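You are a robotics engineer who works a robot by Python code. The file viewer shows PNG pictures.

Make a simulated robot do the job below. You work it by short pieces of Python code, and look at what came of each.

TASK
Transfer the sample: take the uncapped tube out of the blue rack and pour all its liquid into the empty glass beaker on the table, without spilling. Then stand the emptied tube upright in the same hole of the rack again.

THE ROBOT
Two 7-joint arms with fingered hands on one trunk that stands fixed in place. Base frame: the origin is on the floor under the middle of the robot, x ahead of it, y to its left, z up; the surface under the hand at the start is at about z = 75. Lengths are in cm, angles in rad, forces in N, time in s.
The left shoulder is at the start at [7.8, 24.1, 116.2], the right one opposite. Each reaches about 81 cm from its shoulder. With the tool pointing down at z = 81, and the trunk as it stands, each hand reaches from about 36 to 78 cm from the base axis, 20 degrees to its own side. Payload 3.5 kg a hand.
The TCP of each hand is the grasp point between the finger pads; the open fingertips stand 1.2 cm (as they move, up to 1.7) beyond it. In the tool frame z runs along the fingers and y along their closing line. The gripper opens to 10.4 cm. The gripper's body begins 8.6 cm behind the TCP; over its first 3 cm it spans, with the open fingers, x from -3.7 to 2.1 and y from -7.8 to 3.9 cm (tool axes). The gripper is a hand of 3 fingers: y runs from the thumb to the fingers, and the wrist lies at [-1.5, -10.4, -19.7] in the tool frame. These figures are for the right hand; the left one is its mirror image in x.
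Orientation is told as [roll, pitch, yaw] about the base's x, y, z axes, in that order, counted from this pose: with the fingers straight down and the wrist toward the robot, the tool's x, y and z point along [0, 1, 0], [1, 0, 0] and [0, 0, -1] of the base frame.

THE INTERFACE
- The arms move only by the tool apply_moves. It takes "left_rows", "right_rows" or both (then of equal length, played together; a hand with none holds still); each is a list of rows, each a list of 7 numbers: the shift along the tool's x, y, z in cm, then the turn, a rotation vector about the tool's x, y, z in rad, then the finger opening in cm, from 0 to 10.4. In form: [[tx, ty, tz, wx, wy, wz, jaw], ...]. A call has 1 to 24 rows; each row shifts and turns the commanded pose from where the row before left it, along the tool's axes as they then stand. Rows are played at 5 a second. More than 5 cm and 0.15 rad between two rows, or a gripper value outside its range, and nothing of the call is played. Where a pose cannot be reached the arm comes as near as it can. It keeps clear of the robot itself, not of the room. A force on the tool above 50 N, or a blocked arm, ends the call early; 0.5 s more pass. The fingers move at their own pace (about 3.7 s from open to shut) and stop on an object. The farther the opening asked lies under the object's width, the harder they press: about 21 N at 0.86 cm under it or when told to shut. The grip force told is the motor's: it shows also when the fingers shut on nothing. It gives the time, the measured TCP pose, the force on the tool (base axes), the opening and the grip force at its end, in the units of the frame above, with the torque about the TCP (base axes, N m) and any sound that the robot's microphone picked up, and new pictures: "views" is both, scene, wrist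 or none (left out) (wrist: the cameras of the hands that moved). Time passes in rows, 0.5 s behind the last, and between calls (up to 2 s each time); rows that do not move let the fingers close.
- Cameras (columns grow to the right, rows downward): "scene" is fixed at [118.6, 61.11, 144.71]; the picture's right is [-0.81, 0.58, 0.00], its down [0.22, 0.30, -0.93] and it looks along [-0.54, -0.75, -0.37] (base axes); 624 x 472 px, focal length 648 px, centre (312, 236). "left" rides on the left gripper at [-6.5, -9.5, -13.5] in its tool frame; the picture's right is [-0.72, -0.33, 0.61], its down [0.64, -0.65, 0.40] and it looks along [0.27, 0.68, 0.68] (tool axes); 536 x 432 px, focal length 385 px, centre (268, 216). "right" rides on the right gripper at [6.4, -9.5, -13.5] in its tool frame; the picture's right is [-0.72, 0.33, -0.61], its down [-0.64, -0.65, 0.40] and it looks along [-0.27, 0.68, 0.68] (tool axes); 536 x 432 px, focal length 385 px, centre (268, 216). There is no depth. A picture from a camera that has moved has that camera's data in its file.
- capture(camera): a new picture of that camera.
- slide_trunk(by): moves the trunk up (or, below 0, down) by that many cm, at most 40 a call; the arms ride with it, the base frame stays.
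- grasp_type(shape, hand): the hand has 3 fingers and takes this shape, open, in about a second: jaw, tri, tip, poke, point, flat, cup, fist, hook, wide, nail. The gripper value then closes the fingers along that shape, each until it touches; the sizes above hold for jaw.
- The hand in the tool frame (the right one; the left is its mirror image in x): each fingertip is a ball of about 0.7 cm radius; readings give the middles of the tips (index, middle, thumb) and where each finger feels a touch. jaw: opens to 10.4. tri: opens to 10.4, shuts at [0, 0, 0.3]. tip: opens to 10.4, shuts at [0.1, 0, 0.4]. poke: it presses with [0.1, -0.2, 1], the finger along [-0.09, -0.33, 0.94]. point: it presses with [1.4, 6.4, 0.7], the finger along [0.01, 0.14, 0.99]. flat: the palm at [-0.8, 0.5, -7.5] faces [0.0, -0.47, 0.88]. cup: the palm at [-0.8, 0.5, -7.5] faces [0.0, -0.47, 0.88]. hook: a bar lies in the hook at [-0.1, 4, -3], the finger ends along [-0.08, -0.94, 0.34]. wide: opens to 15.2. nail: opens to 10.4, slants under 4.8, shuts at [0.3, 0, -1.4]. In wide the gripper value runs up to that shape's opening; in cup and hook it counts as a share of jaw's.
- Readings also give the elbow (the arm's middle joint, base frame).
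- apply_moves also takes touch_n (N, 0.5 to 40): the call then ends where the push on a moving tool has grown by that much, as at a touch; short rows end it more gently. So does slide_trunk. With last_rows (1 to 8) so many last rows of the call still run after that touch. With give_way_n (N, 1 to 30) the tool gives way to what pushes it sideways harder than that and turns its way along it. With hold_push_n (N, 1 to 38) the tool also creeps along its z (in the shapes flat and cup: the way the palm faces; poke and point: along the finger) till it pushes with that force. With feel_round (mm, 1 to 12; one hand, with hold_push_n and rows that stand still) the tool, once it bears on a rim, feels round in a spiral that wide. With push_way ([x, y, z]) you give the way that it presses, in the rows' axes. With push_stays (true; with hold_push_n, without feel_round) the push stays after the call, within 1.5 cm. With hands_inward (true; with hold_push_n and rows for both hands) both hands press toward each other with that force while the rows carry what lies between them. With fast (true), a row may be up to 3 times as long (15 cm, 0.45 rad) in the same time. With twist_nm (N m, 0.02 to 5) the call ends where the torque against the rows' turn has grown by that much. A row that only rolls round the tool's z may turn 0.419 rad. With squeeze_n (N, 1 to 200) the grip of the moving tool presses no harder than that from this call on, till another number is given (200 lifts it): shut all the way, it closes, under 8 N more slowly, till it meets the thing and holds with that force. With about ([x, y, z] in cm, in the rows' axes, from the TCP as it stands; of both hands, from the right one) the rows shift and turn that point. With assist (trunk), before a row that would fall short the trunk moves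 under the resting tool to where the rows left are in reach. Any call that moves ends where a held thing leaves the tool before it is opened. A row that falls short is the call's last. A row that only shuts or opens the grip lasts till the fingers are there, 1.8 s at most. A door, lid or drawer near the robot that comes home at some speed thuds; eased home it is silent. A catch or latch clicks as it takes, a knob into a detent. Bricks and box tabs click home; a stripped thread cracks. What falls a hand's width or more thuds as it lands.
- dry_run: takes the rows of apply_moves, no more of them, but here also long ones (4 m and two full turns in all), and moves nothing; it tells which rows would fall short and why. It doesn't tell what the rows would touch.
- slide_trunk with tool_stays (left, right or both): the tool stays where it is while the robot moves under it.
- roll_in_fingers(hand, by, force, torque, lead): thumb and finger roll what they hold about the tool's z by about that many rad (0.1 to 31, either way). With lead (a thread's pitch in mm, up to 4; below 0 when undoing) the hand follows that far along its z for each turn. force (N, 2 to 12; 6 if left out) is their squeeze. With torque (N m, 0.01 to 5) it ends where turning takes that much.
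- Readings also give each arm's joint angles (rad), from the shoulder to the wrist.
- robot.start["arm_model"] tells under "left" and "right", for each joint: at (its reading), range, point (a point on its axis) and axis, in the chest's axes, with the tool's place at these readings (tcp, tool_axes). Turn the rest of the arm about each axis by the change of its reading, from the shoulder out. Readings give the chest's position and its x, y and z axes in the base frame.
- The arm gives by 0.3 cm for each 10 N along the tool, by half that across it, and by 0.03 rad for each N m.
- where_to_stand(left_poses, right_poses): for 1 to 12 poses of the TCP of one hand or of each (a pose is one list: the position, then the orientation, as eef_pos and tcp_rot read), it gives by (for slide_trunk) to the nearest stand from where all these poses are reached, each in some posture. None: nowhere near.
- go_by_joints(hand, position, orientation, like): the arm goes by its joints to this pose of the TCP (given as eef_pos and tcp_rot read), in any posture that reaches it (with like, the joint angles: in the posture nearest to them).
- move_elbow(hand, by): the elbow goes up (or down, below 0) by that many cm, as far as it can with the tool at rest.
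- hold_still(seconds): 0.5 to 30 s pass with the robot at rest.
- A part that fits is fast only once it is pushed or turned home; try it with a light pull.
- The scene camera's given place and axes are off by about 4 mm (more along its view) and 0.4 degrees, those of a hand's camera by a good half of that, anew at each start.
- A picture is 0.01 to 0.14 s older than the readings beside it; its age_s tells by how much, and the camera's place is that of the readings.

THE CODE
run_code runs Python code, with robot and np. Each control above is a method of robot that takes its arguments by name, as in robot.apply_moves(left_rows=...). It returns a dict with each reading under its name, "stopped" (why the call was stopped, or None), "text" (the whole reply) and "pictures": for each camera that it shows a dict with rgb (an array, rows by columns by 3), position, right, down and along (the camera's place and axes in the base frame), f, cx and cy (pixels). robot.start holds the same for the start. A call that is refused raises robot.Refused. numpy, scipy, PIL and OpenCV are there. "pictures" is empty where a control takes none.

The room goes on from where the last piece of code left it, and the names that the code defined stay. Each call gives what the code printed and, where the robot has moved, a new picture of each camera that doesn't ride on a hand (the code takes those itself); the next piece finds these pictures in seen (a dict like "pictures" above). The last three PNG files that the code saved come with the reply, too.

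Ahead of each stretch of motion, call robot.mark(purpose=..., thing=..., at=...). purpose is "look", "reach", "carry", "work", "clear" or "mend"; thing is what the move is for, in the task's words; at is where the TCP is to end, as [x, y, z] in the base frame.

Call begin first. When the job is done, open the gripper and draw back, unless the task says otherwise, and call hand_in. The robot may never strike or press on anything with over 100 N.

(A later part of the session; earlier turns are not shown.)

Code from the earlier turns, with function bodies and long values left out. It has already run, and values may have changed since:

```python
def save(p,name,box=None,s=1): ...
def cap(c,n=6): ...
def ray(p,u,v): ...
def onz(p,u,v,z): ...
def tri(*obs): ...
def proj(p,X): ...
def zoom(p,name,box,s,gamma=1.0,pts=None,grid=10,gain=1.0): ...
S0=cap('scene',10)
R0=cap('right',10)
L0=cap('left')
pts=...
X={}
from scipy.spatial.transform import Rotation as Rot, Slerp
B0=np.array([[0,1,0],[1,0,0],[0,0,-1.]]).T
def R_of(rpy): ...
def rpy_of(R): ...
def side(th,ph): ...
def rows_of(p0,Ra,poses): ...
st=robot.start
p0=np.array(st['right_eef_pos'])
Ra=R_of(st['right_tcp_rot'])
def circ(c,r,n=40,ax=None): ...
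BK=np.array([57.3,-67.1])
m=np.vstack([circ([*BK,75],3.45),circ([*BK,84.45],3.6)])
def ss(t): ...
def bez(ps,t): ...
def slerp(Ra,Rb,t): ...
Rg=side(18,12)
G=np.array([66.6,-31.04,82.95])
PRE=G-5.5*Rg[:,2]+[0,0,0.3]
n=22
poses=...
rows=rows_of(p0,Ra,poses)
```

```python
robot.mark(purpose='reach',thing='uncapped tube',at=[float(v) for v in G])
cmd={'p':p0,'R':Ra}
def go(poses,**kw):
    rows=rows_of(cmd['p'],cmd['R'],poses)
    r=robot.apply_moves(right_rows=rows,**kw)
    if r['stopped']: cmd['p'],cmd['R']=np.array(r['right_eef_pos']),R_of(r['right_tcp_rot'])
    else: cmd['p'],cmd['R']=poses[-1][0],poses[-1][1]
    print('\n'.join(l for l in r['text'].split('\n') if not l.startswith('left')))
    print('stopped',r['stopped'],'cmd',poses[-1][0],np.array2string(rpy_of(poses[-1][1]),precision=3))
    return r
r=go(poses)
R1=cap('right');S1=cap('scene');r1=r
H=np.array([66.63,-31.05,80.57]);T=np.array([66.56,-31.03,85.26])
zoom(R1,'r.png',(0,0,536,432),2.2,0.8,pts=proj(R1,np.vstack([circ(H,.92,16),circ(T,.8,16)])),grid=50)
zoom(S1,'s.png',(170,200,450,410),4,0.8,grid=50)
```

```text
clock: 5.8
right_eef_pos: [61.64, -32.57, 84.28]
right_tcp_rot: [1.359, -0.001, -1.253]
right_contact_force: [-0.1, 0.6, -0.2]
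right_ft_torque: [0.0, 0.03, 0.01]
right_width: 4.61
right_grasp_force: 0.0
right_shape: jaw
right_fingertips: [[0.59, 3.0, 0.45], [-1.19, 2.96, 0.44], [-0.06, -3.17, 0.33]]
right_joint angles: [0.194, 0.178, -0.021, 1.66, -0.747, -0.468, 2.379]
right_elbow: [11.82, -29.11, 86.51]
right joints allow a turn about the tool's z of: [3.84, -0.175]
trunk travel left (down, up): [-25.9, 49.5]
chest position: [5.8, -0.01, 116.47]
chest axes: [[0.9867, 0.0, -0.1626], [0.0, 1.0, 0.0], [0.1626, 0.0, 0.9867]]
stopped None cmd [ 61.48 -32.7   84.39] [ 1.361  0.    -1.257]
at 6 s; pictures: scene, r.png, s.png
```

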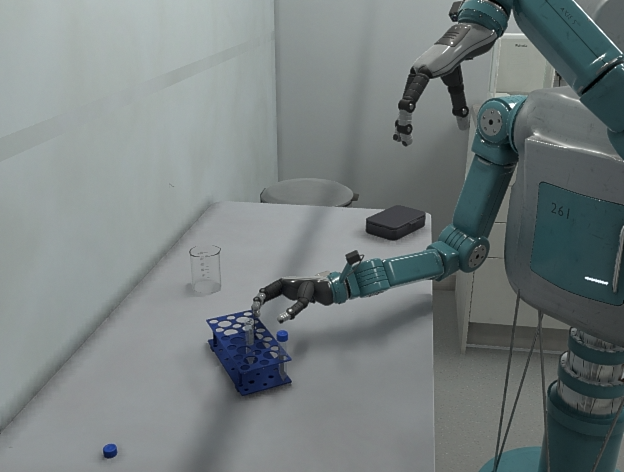

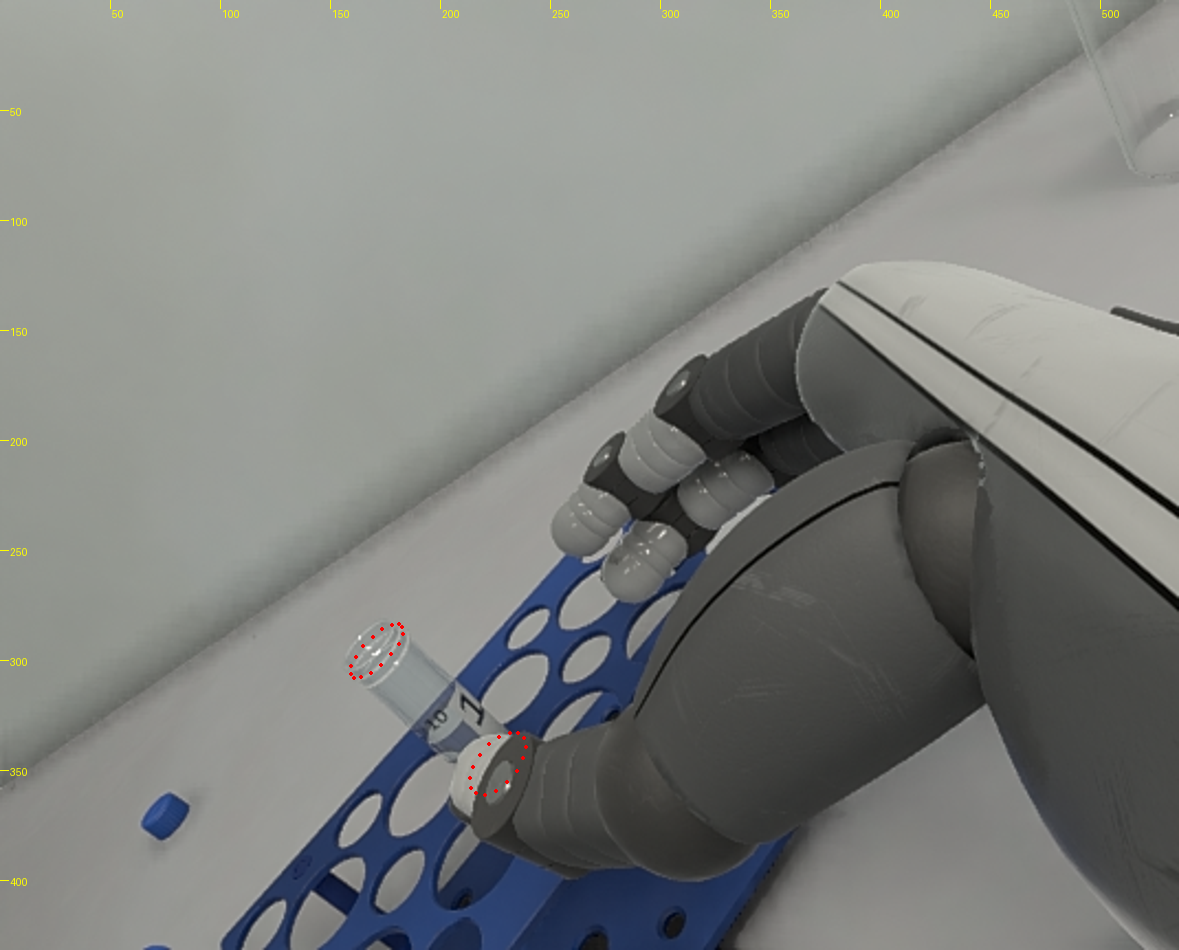

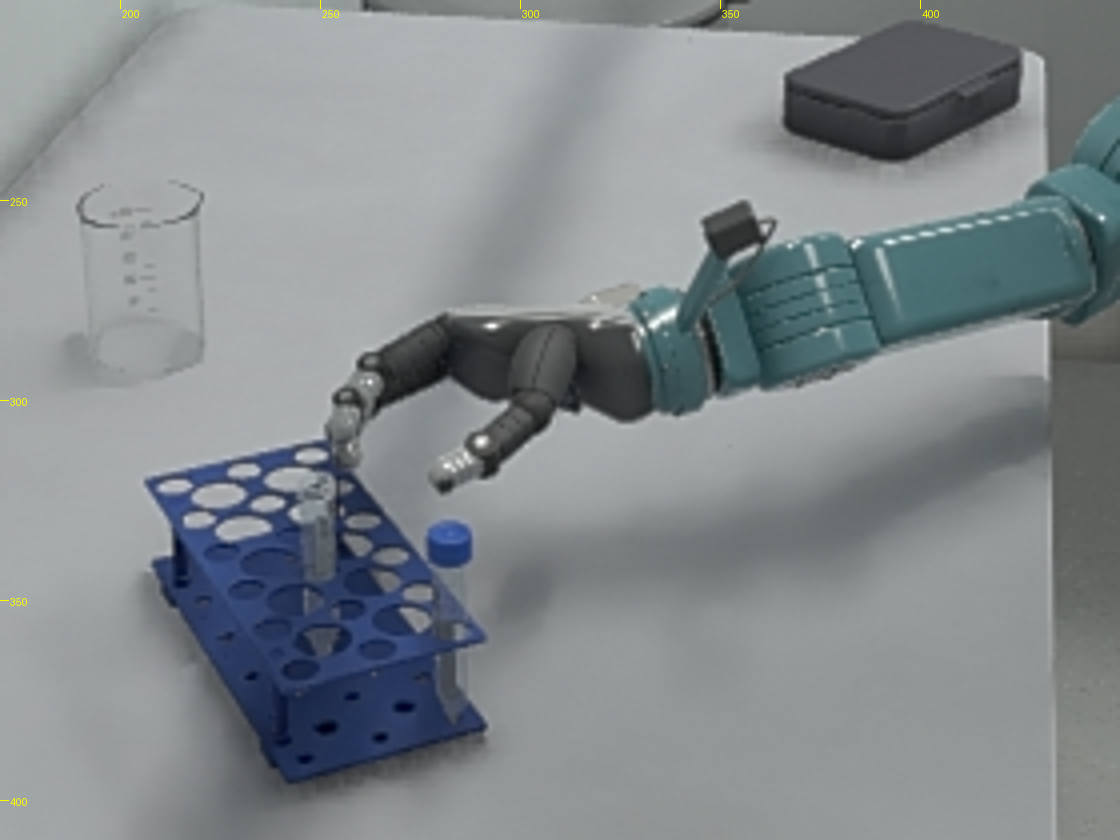

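```python
rr=robot.capture(camera='right');print(rr['text'][:900]);print({k:v for k,v in R1.items() if k!='rgb'})
# rack hole model
idx={'h00':(0,0),'h10':(1,0),'h05':(0,5),'h15':(1,5),'h25':(2,5),'h11':(1,1),'h14':(1,4),'h04':(0,4)}
A=np.array([[1,*idx[k]] for k in idx]);Y=np.array([X[k] for k in idx]);M=np.linalg.lstsq(A,Y,rcond=None)[0];print(M,[1,1,2]@M)
hp=np.vstack([circ([1,i,j]@M,.92,14) for i in range(3) for j in range(6)])
def tips(r):
    return np.array(r['right_eef_pos'])+np.array(r['right_fingertips'])@R_of(r['right_tcp_rot']).T
zoom(R1,'r.png',(140,265,250,375),9,0.8)
zoom(R1,'r2.png',(90,200,340,432),4.5,0.8,pts=proj(R1,np.vstack([hp,tips(r1)])))
zoom(S1,'s.png',(235,275,320,350),12,0.8,pts=proj(S1,tips(r1)))
```

```text
taken
{'position': array([ 47.39, -27.44,  93.45]), 'right': array([-0.61, -0.55, -0.57]), 'down': array([ 0.04,  0.7 , -0.71]), 'along': array([ 0.79, -0.46, -0.4 ]), 'f': 385.2, 'cx': 268.0, 'cy': 216.0, 'age_s': 0.034}
[[ 71.35 -24.63  80.51]
 [ -3.51   0.64   0.04]
 [ -0.62  -3.55   0.  ]] [ 66.6  -31.08  80.56]
at 6 s; pictures: r.png, r2.png, s.png
```

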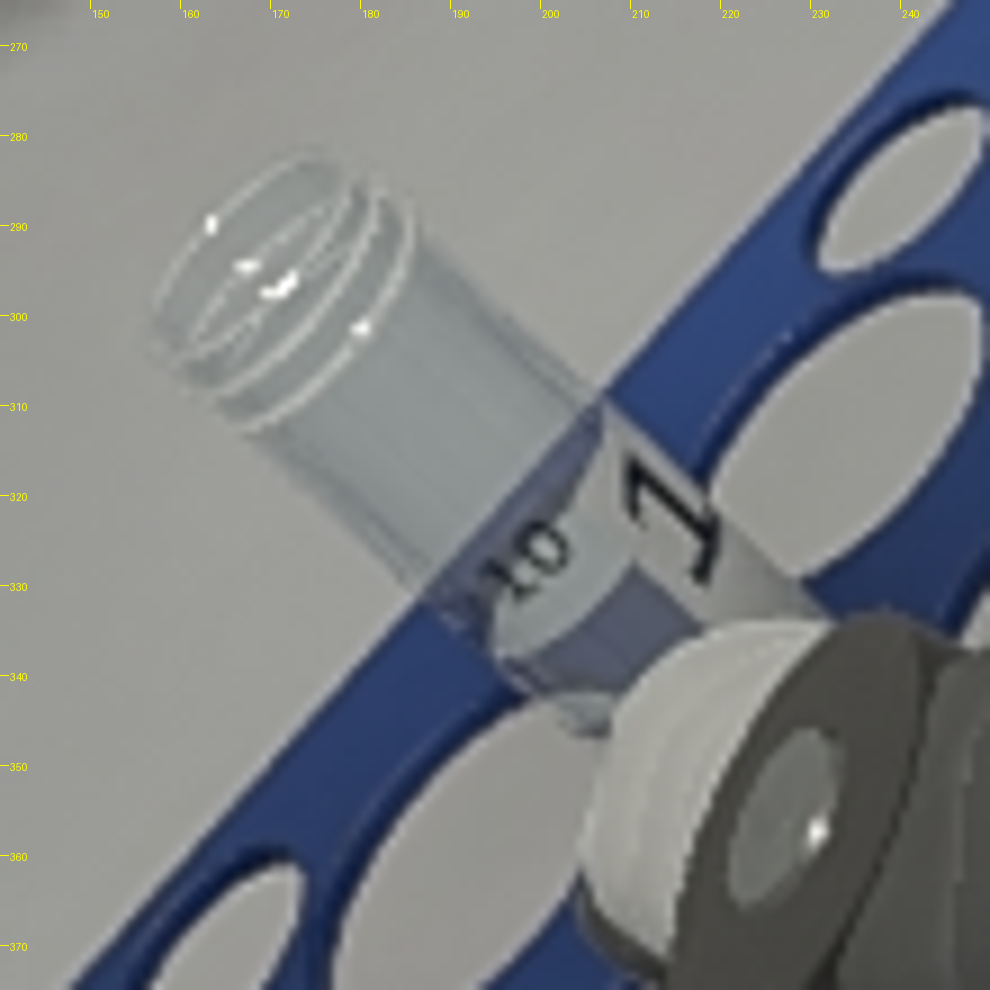

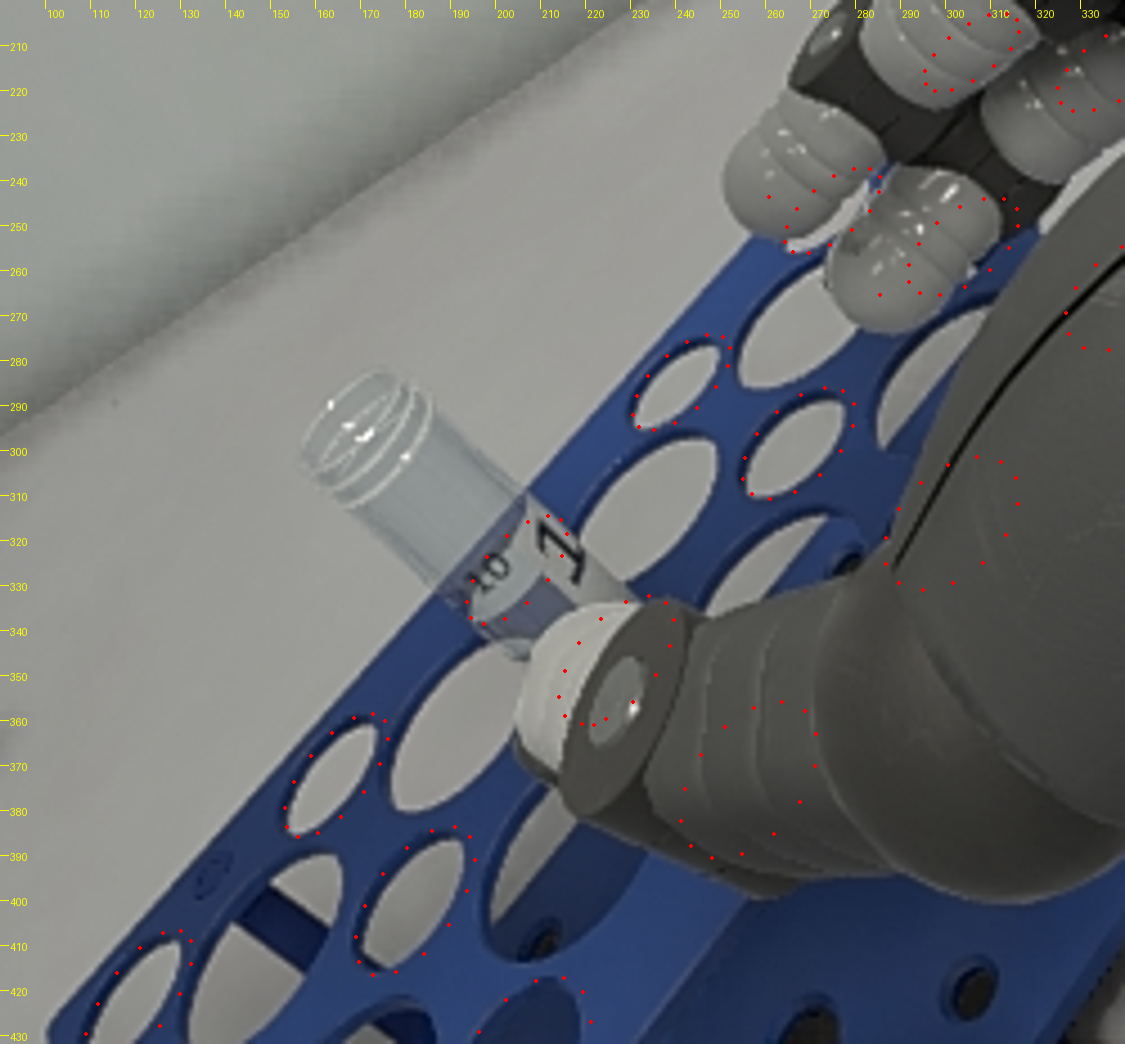

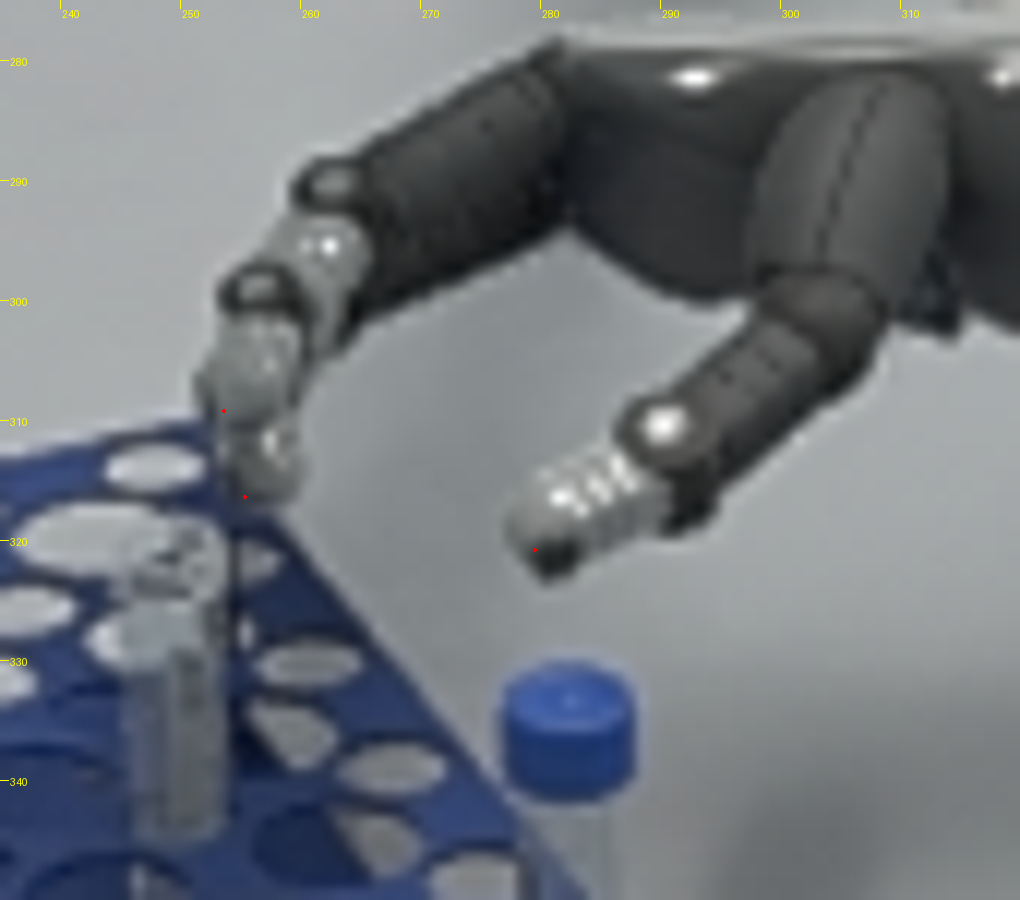

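```python
print(tri((R1,167.8,293.5),(R0,157,91.5),(S0,249.3,320)))
print([robot.capture(camera='right')['pictures']['right']['position'] for i in range(3)])
G=np.array([66.58,-31.05,83.1])-0.25*Rg[:,2]*[1,1,0]
off=np.array([0.12,0.03,-0.07])   # measured minus commanded
Gc=G-off
n=8
r=go([(bez([PRE,Gc],ss(i/n)),Rg,4.6-0.9*i/n if i>=4 else 4.6) for i in range(1,n+1)])
R2=cap('right');S2=cap('scene');r2=r
print(R2['position']-R_of(r['right_tcp_rot'])@[6.4,-9.5,-13.5])
zoom(R2,'r.png',(150,150,400,380),4.4,0.8,pts=proj(R2,np.vstack([circ(H,.92,16),circ([66.57,-31.04,85.5],.8,16),tips(r)])),grid=50)
zoom(S2,'s.png',(215,285,310,375),11,0.8,pts=proj(S2,tips(r)))
```

```text
(array([ 66.57, -31.01,  85.47]), [np.float64(0.02), np.float64(0.03), np.float64(0.01)])
[array([ 47.39, -27.44,  93.45]), array([ 47.39, -27.44,  93.45]), array([ 47.39, -27.44,  93.45])]
clock: 7.7
right_eef_pos: [66.19, -31.06, 82.86]
right_tcp_rot: [1.359, -0.001, -1.253]
right_contact_force: [-0.6, 0.5, -0.2]
right_ft_torque: [0.02, -0.01, 0.01]
right_width: 3.81
right_grasp_force: 0.1
right_shape: jaw
right_fingertips: [[0.58, 2.61, 0.44], [-1.06, 2.54, 0.39], [0.05, -2.62, 0.32]]
right_joint angles: [0.353, 0.087, 0.0, 1.428, -0.899, -0.389, 2.447]
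right_elbow: [16.28, -26.84, 87.04]
right joints allow a turn about the tool's z of: [3.491, 0.0]
trunk travel left (down, up): [-25.9, 49.5]
chest position: [5.83, -0.01, 116.42]
chest axes: [[0.9866, 0.0, -0.1632], [0.0, 1.0, 0.0], [0.1632, 0.0, 0.9866]]
stopped None cmd [ 66.23 -31.16  83.17] [ 1.361  0.    -1.257]
[ 66.13 -31.16  82.93]
at 8 s; pictures: scene, r.png, s.png
```

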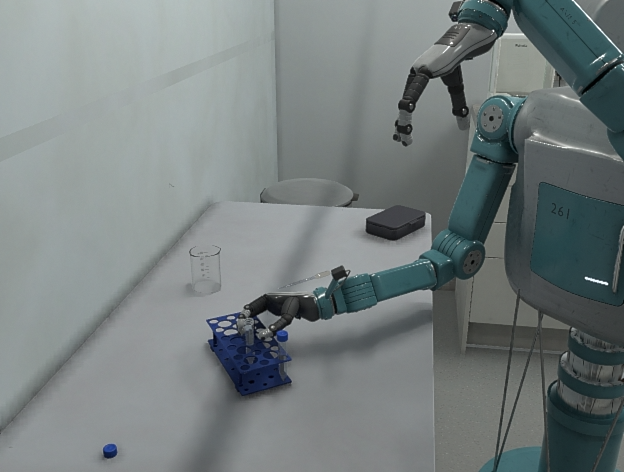

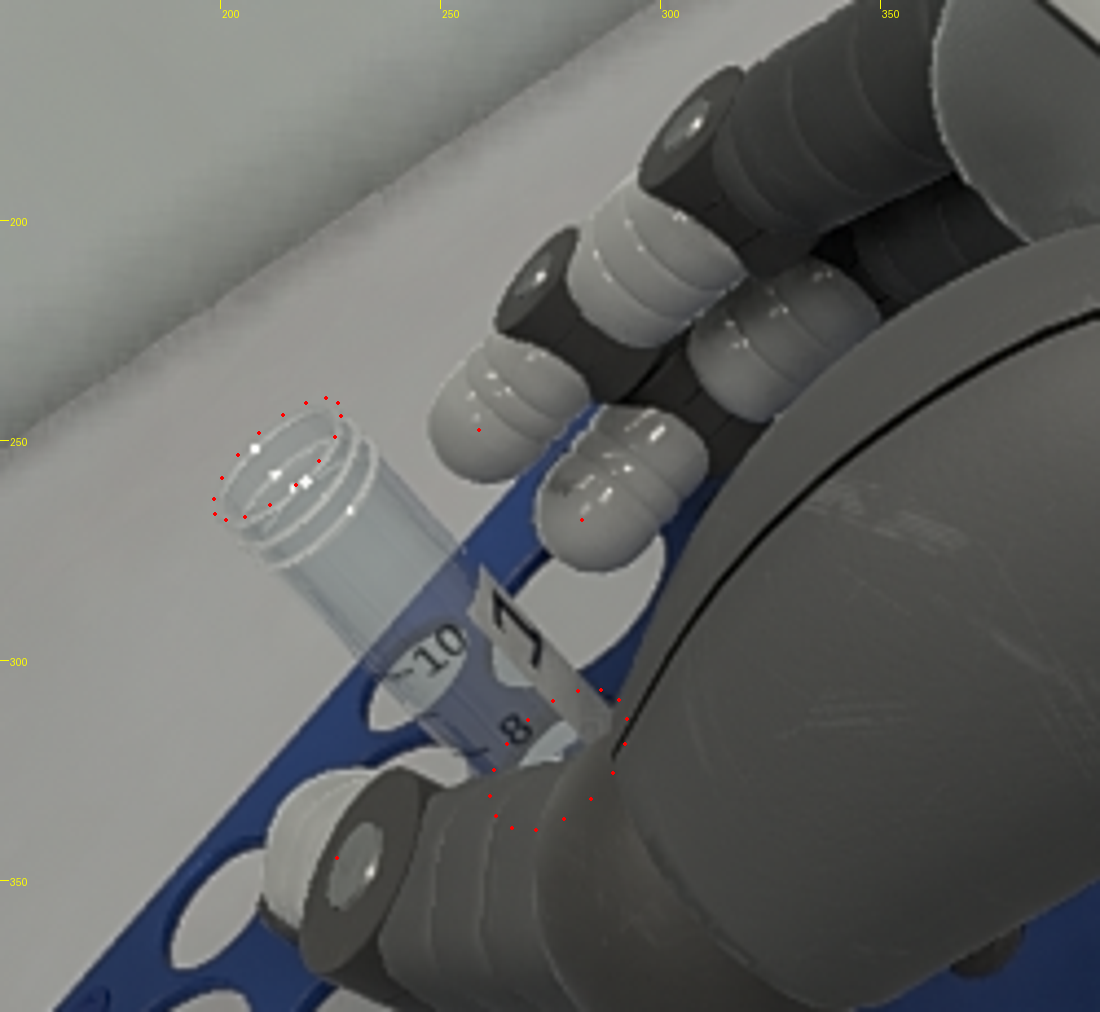

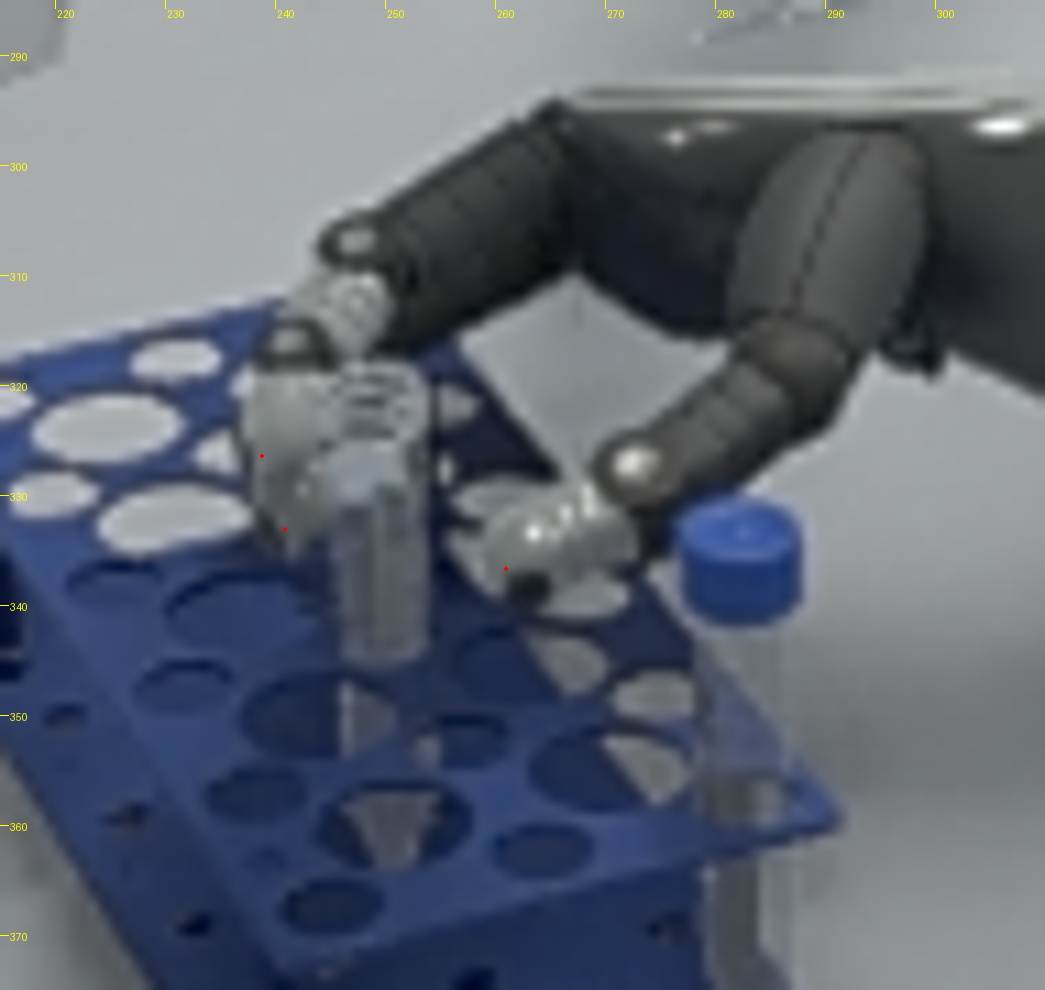

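```python
hz=Rg[:,2]*[1,1,0];hz/=np.linalg.norm(hz)
Gc2=Gc+0.3*hz+[0,0,0.12]
r=go([(Gc+(Gc2-Gc)*.5,Rg,3.3),(Gc2,Rg,2.8),(Gc2,Rg,2.3),(Gc2,Rg,0),(Gc2,Rg,0),(Gc2,Rg,0)],squeeze_n=9)
R3=cap('right');S3=cap('scene');r3=r
def camtcp(p,r): return p['position']-R_of(r['right_tcp_rot'])@[6.4,-9.5,-13.5]
print(camtcp(R3,r))
zoom(R3,'r.png',(150,150,400,380),4.4,0.8,pts=proj(R3,np.vstack([hp,circ([66.57,-31.02,85.47],.75,16),tips(r)])),grid=50)
zoom(S3,'s.png',(200,285,310,400),9,0.8,pts=proj(S3,tips(r)))
```

```text
clock: 10.3
right_eef_pos: [66.43, -30.91, 83.21]
right_tcp_rot: [1.359, -0.001, -1.253]
right_contact_force: [-0.2, -0.9, 0.1]
right_mean force: [-0.17, -0.21, 0.0]
right_ft_torque: [-0.02, 0.01, 0.0]
right_width: 1.11
right_grasp_force: 8.7
right_shape: jaw
right_fingertips: [[0.6, 1.24, 0.39], [-1.13, 1.2, 0.4], [0.04, -1.44, 0.24]]
right_touch: [[0.58, 0.76, 0.3], [-1.09, 0.68, 0.61], [0.17, -0.75, 0.35]]
right_joint angles: [0.363, 0.087, -0.003, 1.421, -0.894, -0.393, 2.44]
right_elbow: [16.41, -26.68, 87.1]
right joints allow a turn about the tool's z of: [3.491, 0.0]
trunk travel left (down, up): [-25.9, 49.5]
chest position: [5.82, -0.01, 116.42]
chest axes: [[0.9866, 0.0, -0.163], [0.0, 1.0, 0.0], [0.163, 0.0, 0.9866]]
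stopped None cmd [ 66.51 -31.06  83.29] [ 1.361  0.    -1.257]
[ 66.51 -31.    83.24]
at 10 s; pictures: scene, r.png, s.png
```

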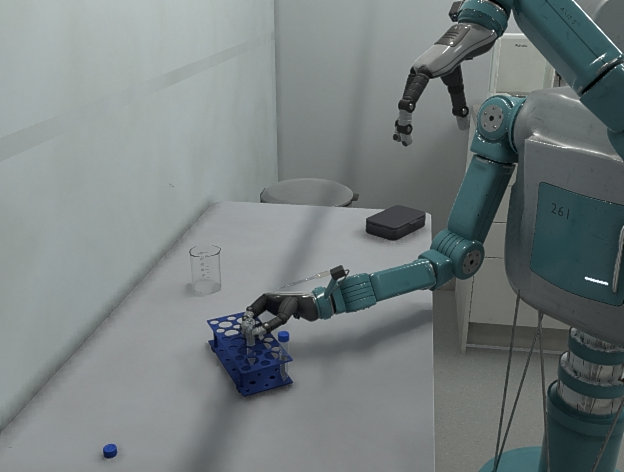

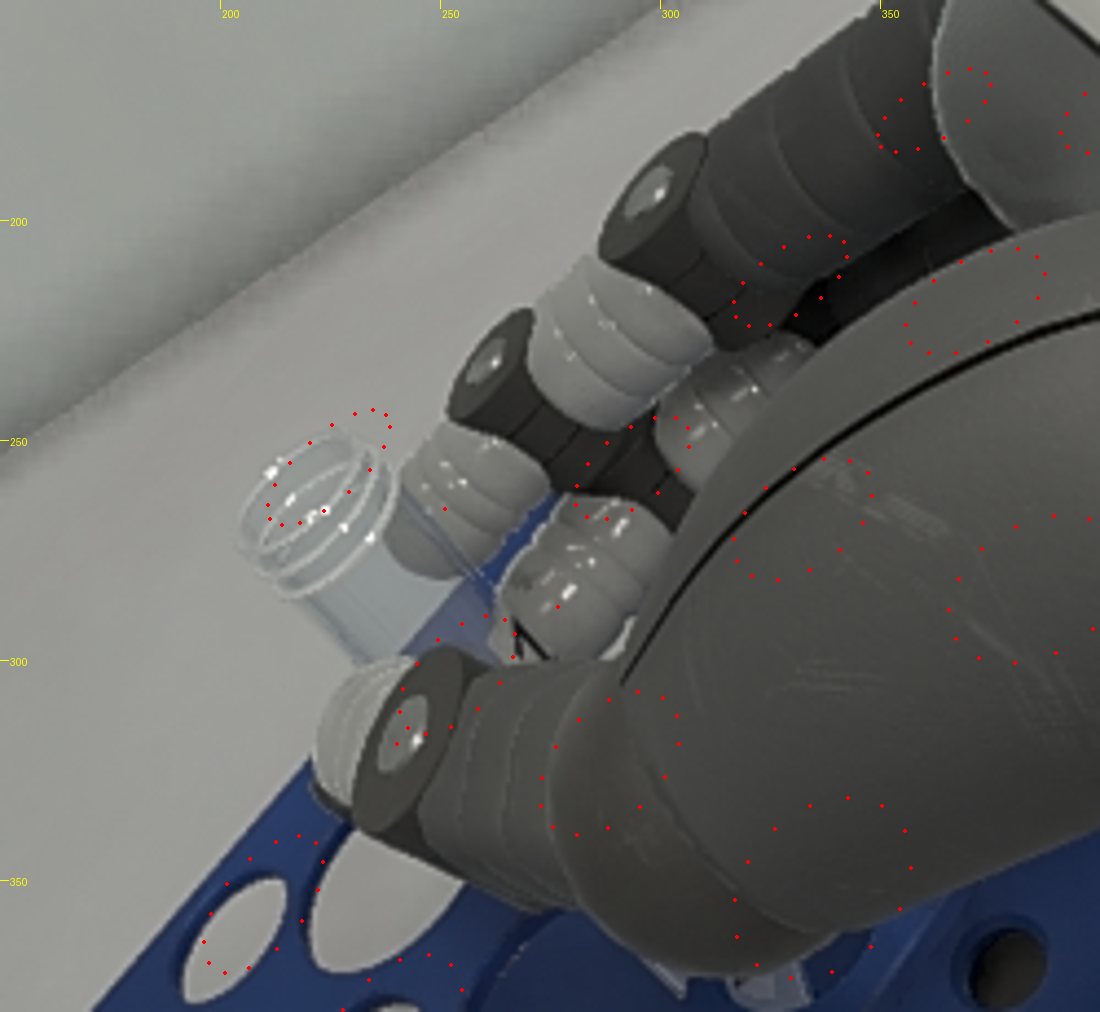

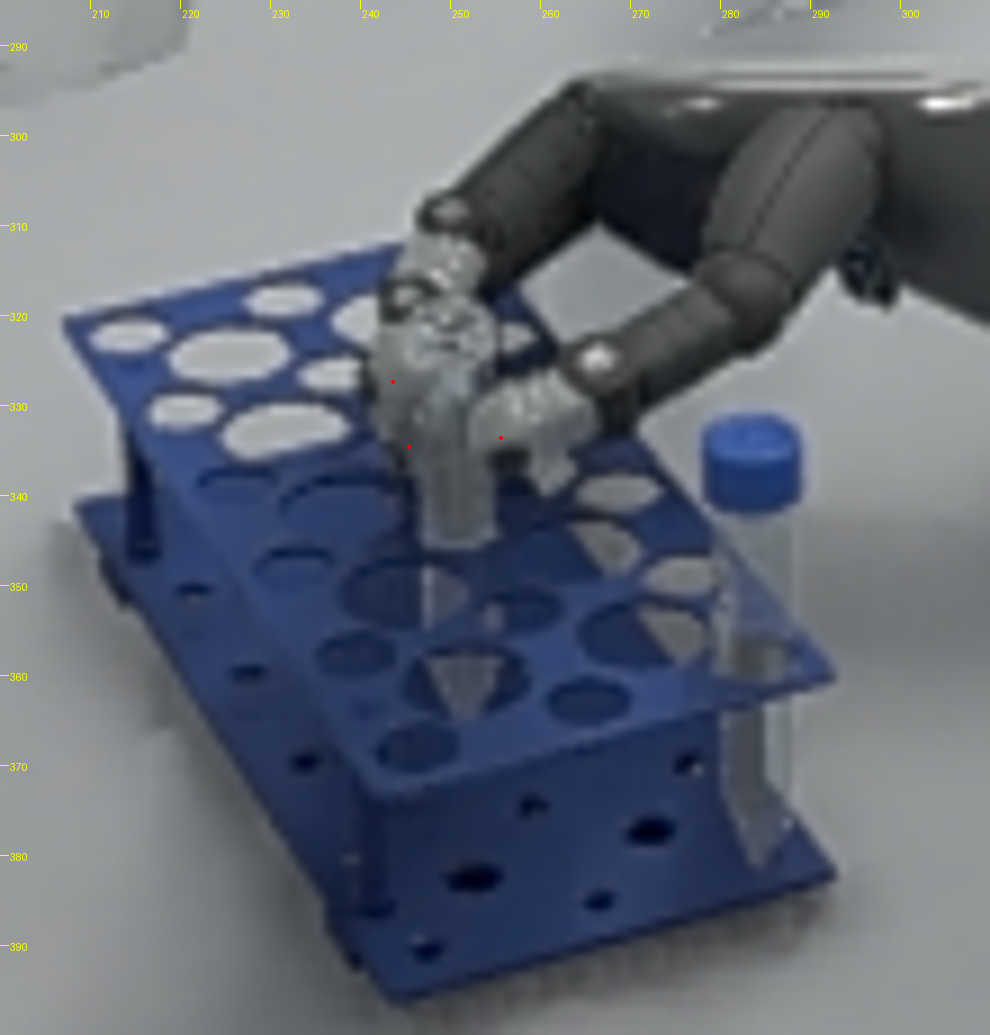

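```python
UP=Gc2+[0,0,8.0]
robot.mark(purpose='carry',thing='uncapped tube',at=[float(v) for v in UP])
n=12
r=go([(bez([Gc2,UP],ss(i/n)),Rg,0) for i in range(1,n+1)])
R4=cap('right',8);S4=cap('scene',12);r4=r
print(camtcp(R4,r))
zoom(R4,'r.png',(0,0,536,432),2.2,0.8,pts=proj(R4,np.vstack([hp,tips(r)])),grid=50)
zoom(S4,'s.png',(200,265,310,400),8,0.8)
zoom(R4,'r2.png',(150,150,400,432),4,0.8,grid=20)
```

```text
clock: 13.0
right_eef_pos: [66.47, -31.01, 91.01]
right_tcp_rot: [1.359, -0.002, -1.251]
right_contact_force: [0.0, 0.6, 0.2]
right_ft_torque: [0.03, -0.01, -0.01]
right_width: 1.05
right_grasp_force: 9.4
right_shape: jaw
right_fingertips: [[0.6, 1.24, 0.39], [-1.13, 1.2, 0.4], [0.04, -1.44, 0.24]]
right_touch: [[0.64, 0.7, 0.42], [-1.01, 0.74, 0.55], [0.11, -0.86, 0.36]]
right_joint angles: [0.396, 0.237, -0.131, 1.672, -0.576, -0.677, 2.255]
right_elbow: [17.31, -31.05, 88.0]
right joints allow a turn about the tool's z of: [3.84, -0.524]
trunk travel left (down, up): [-25.9, 49.5]
chest position: [5.8, -0.01, 116.46]
chest axes: [[0.9867, 0.0, -0.1626], [0.0, 1.0, 0.0], [0.1626, 0.0, 0.9867]]
stopped None cmd [ 66.51 -31.06  91.29] [ 1.361  0.    -1.257]
[ 66.67 -30.98  91.04]
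at 13 s; pictures: scene, r.png, s.png, r2.png
```

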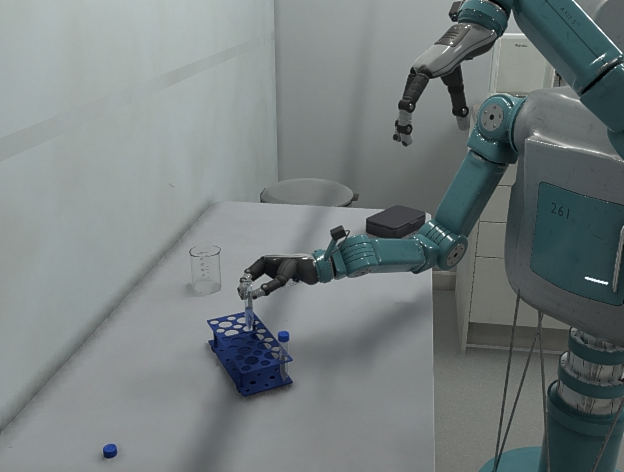

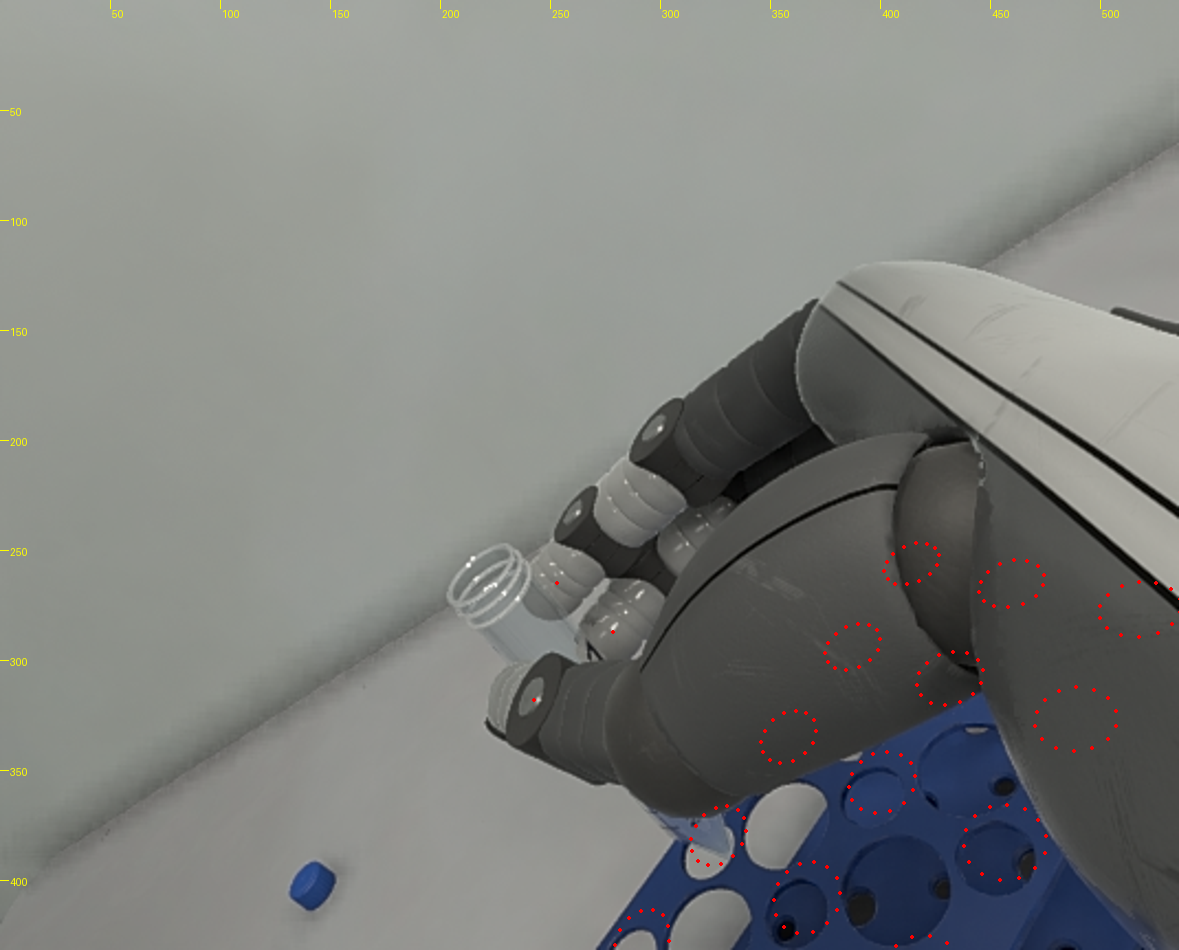

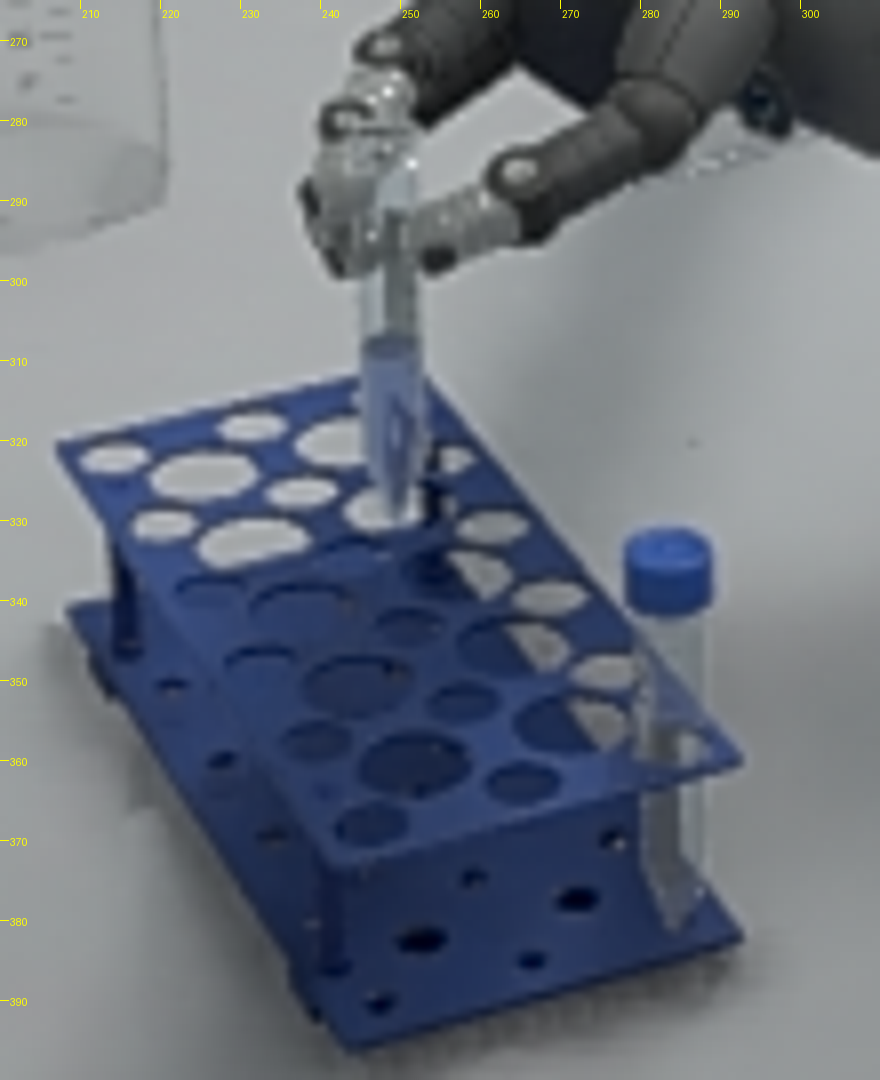

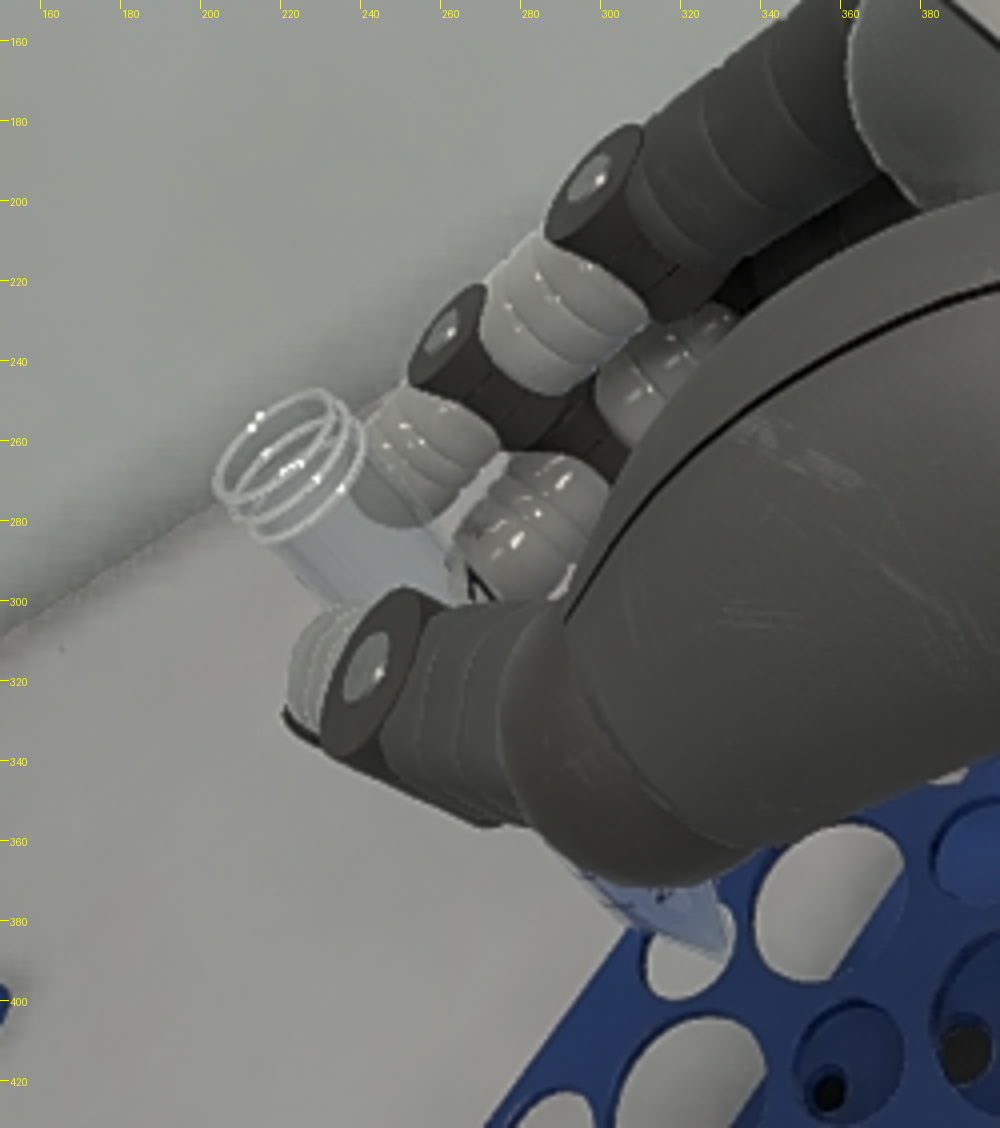

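```python
Rm=R_of(r4['right_tcp_rot']);pm=camtcp(R4,r4)
mo,e1=tri((R4,218.3,261.8),(S4,247.8,280));tp,e2=tri((R4,330.5,388.5),(S4,249.6,330))
print(mo,e1,tp,e2,np.linalg.norm(mo-tp));mo_t=Rm.T@(mo-pm);tp_t=Rm.T@(tp-pm);print(mo_t,tp_t)
BK=np.array([57.6,-66.6]);RIM=84.7
thb=-5
Rb=side(thb,12);ah=np.radians(thb-37);a=np.array([np.cos(ah),np.sin(ah),0]);dl=np.array([-a[1],a[0],0])
def pourR(th,t):
    ah=np.radians(th-37);a=np.array([np.cos(ah),np.sin(ah),0])
    return Rot.from_rotvec(-a*np.radians(t)).as_matrix()@side(th,12)
def bymouth(m,R): return (np.array(m)-R@mo_t,R,0)
balls=[(mo_t+(tp_t-mo_t)*s,.85 if s<.85 else .5) for s in np.linspace(0,1,15)]+[(np.array(c),q) for c,q in [((0,-1.44,.24),.85),((0,-2,-1),.95),((0,-2.5,-2.1),1.1),((0.3,-3.2,-3.5),1.1),((.5,-3.8,-5),1.3),((.5,-4.5,-8),1.7),((-1.1,1.2,.4),.8),((.6,1.2,.4),.8),((6.4,-9.5,-13.5),3)]]
rimpts=circ([*BK,RIM],3.65,90)
def clear(q,Q):
    out=[]
    for c,rad in balls:
        w=q+Q@c;d=np.linalg.norm(w[:2]-BK)
        out.append((np.hypot(d-3.65,w[2]-RIM) if w[2]>RIM else abs(d-3.65))-rad)
    return round(min(out),2),int(np.argmin(out))
m0=cmd['p']+cmd['R']@mo_t
m1=np.array([*BK,RIM+5.3])-0.7*dl
n=24;carry=[]
for i in range(1,n+1):
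    s=ss(i/n);t=55*ss(np.clip((i-9)/(n-9),0,1))
    m=bez([m0,m0+[-1,-12,2.5],m1+[2,6,6.5],m1],s)
    carry.append(bymouth(m,pourR(18+(thb-18)*s,t)))
    print(i,m,round(t),clear(*carry[-1][:2]))
rows=np.array(rows_of(cmd['p'],cmd['R'],carry));print(np.linalg.norm(rows[:,:3],axis=1).max(),np.linalg.norm(rows[:,3:6],axis=1).max())
print(robot.dry_run(right_rows=rows.tolist())['text'])
def pourpose(t):
    h=np.interp(t,[55,70,85,100,125,140],[5.3,4.1,3.5,3.1,2.5,2.3])
    return bymouth(np.array([*BK,RIM+h])-0.7*dl,pourR(thb,t))
for t in range(55,140,10): print(t,clear(*pourpose(t)[:2]))
print(robot.dry_run(right_rows=rows_of(cmd['p'],cmd['R'],carry[1::2]+[pourpose(t) for t in range(65,140,10)]))['text'])
```

```text
[ 66.58 -30.73  93.58] [np.float64(0.2), np.float64(0.2)] [ 66.83 -30.46  83.65] [np.float64(0.08), np.float64(0.08)] 9.936815385222765
[ 2.48 -0.26 -0.54] [-7.16 -0.46  1.86]
1 [ 66.4  -31.    93.86] 0 (np.float64(31.55), 21)
2 [ 66.35 -31.54  93.97] 0 (np.float64(31.04), 21)
3 [ 66.26 -32.4   94.14] 0 (np.float64(30.22), 21)
4 [ 66.11 -33.58  94.34] 0 (np.float64(29.09), 21)
5 [ 65.89 -35.07  94.57] 0 (np.float64(27.67), 21)
6 [ 65.6  -36.84  94.81] 0 (np.float64(25.98), 21)
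7 [ 65.21 -38.86  95.04] 0 (np.float64(24.04), 21)
8 [ 64.74 -41.1   95.23] 0 (np.float64(21.89), 21)
9 [ 64.18 -43.51  95.36] 0 (np.float64(19.57), 21)
10 [ 63.55 -46.05  95.43] 1 (np.float64(17.12), 21)
11 [ 62.87 -48.64  95.41] 3 (np.float64(14.4), 11)
12 [ 62.15 -51.22  95.29] 6 (np.float64(11.26), 14)
13 [ 61.42 -53.73  95.06] 10 (np.float64(7.99), 14)
14 [ 60.7  -56.12  94.73] 14 (np.float64(4.76), 14)
15 [ 60.01 -58.32  94.3 ] 19 (np.float64(1.69), 14)
16 [ 59.38 -60.3   93.79] 25 (np.float64(0.01), 14)
17 [ 58.83 -62.02  93.2 ] 30 (np.float64(1.48), 14)
18 [ 58.35 -63.48  92.57] 36 (np.float64(0.31), 14)
19 [ 57.95 -64.66  91.94] 41 (np.float64(-0.03), 13)
20 [ 57.64 -65.59  91.34] 45 (np.float64(0.48), 11)
21 [ 57.41 -66.28  90.8 ] 49 (np.float64(1.08), 10)
22 [ 57.25 -66.75  90.38] 52 (np.float64(1.41), 9)
23 [ 57.16 -67.03  90.1 ] 54 (np.float64(1.55), 8)
24 [ 57.13 -67.12  90.  ] 55 (np.float64(1.6), 8)
2.815910938869165 0.09824096756874931
every row is in reach
right fingertips at the last pose, as now bent (base frame): [[56.6, -69.5, 89.4], [55.4, -70.4, 88.7], [55.8, -67.9, 87.5]]
55 (np.float64(1.6), 8)
65 (np.float64(1.77), 15)
75 (np.float64(1.43), 15)
85 (np.float64(1.38), 15)
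95 (np.float64(1.53), 15)
105 (np.float64(1.75), 15)
115 (np.float64(1.99), 15)
125 (np.float64(2.17), 17)
135 (np.float64(2.33), 18)
every row is in reach
right fingertips at the last pose, as now bent (base frame): [[57.5, -68.5, 89.0], [56.6, -69.1, 90.3], [55.0, -68.7, 88.0]]
at 13 s; pictures: scene
```

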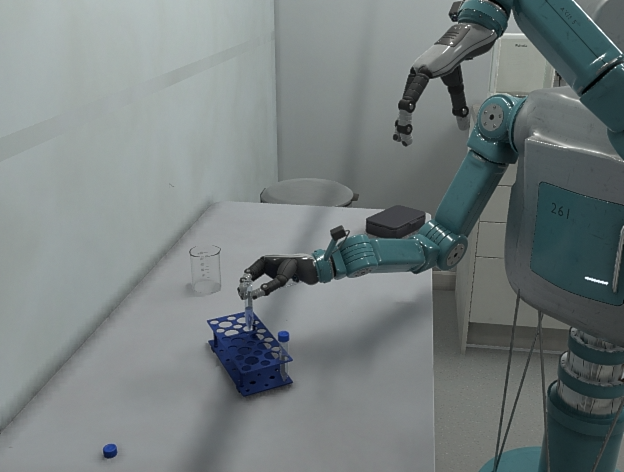

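```python
mo_t=np.array([2.35,-0.2,-0.35]);tp_t=np.array([-7.35,-0.35,2.0])
m0=cmd['p']+cmd['R']@mo_t
m1=np.array([*BK,RIM+6.5])-0.7*dl
n=24;carry=[];cl=[]
for i in range(1,n+1):
    s=ss(i/n);t=55*ss(np.clip((i-9)/(n-9),0,1))
    m=bez([m0,m0+[-1,-10,5],m1+[1.5,4,9.5],m1],s)
    carry.append(bymouth(m,pourR(18+(thb-18)*s,t)));cl.append(clear(*carry[-1][:2])[0])
print(np.array(cl))
d=robot.dry_run(right_rows=rows_of(cmd['p'],cmd['R'],carry))['text'];print(d)
if min(cl)>2 and d.startswith('every'):
    robot.mark(purpose='carry',thing='uncapped tube',at=[float(v) for v in carry[-1][0]])
    r=go(carry)
    R5=cap('right',8);S5=cap('scene',12);r5=r
    m=np.vstack([circ([*BK,75],3.4),circ([*BK,RIM],3.6)])
    zoom(R5,'r.png',(0,0,536,432),2.2,0.9,pts=proj(R5,m),grid=50)
    zoom(S5,'s.png',(165,185,285,305),8,0.9)
```

```text
[31.58 31.18 30.5  29.54 28.29 26.77 24.98 22.95 20.76 18.04 14.96 11.71
  8.45  5.39  2.99  2.36  2.51  1.56  1.59  2.27  2.4   2.56  2.6   2.6 ]
every row is in reach
right fingertips at the last pose, as now bent (base frame): [[56.6, -69.3, 90.8], [55.3, -70.2, 90.0], [55.7, -67.7, 88.8]]
at 13 s; pictures: scene
```

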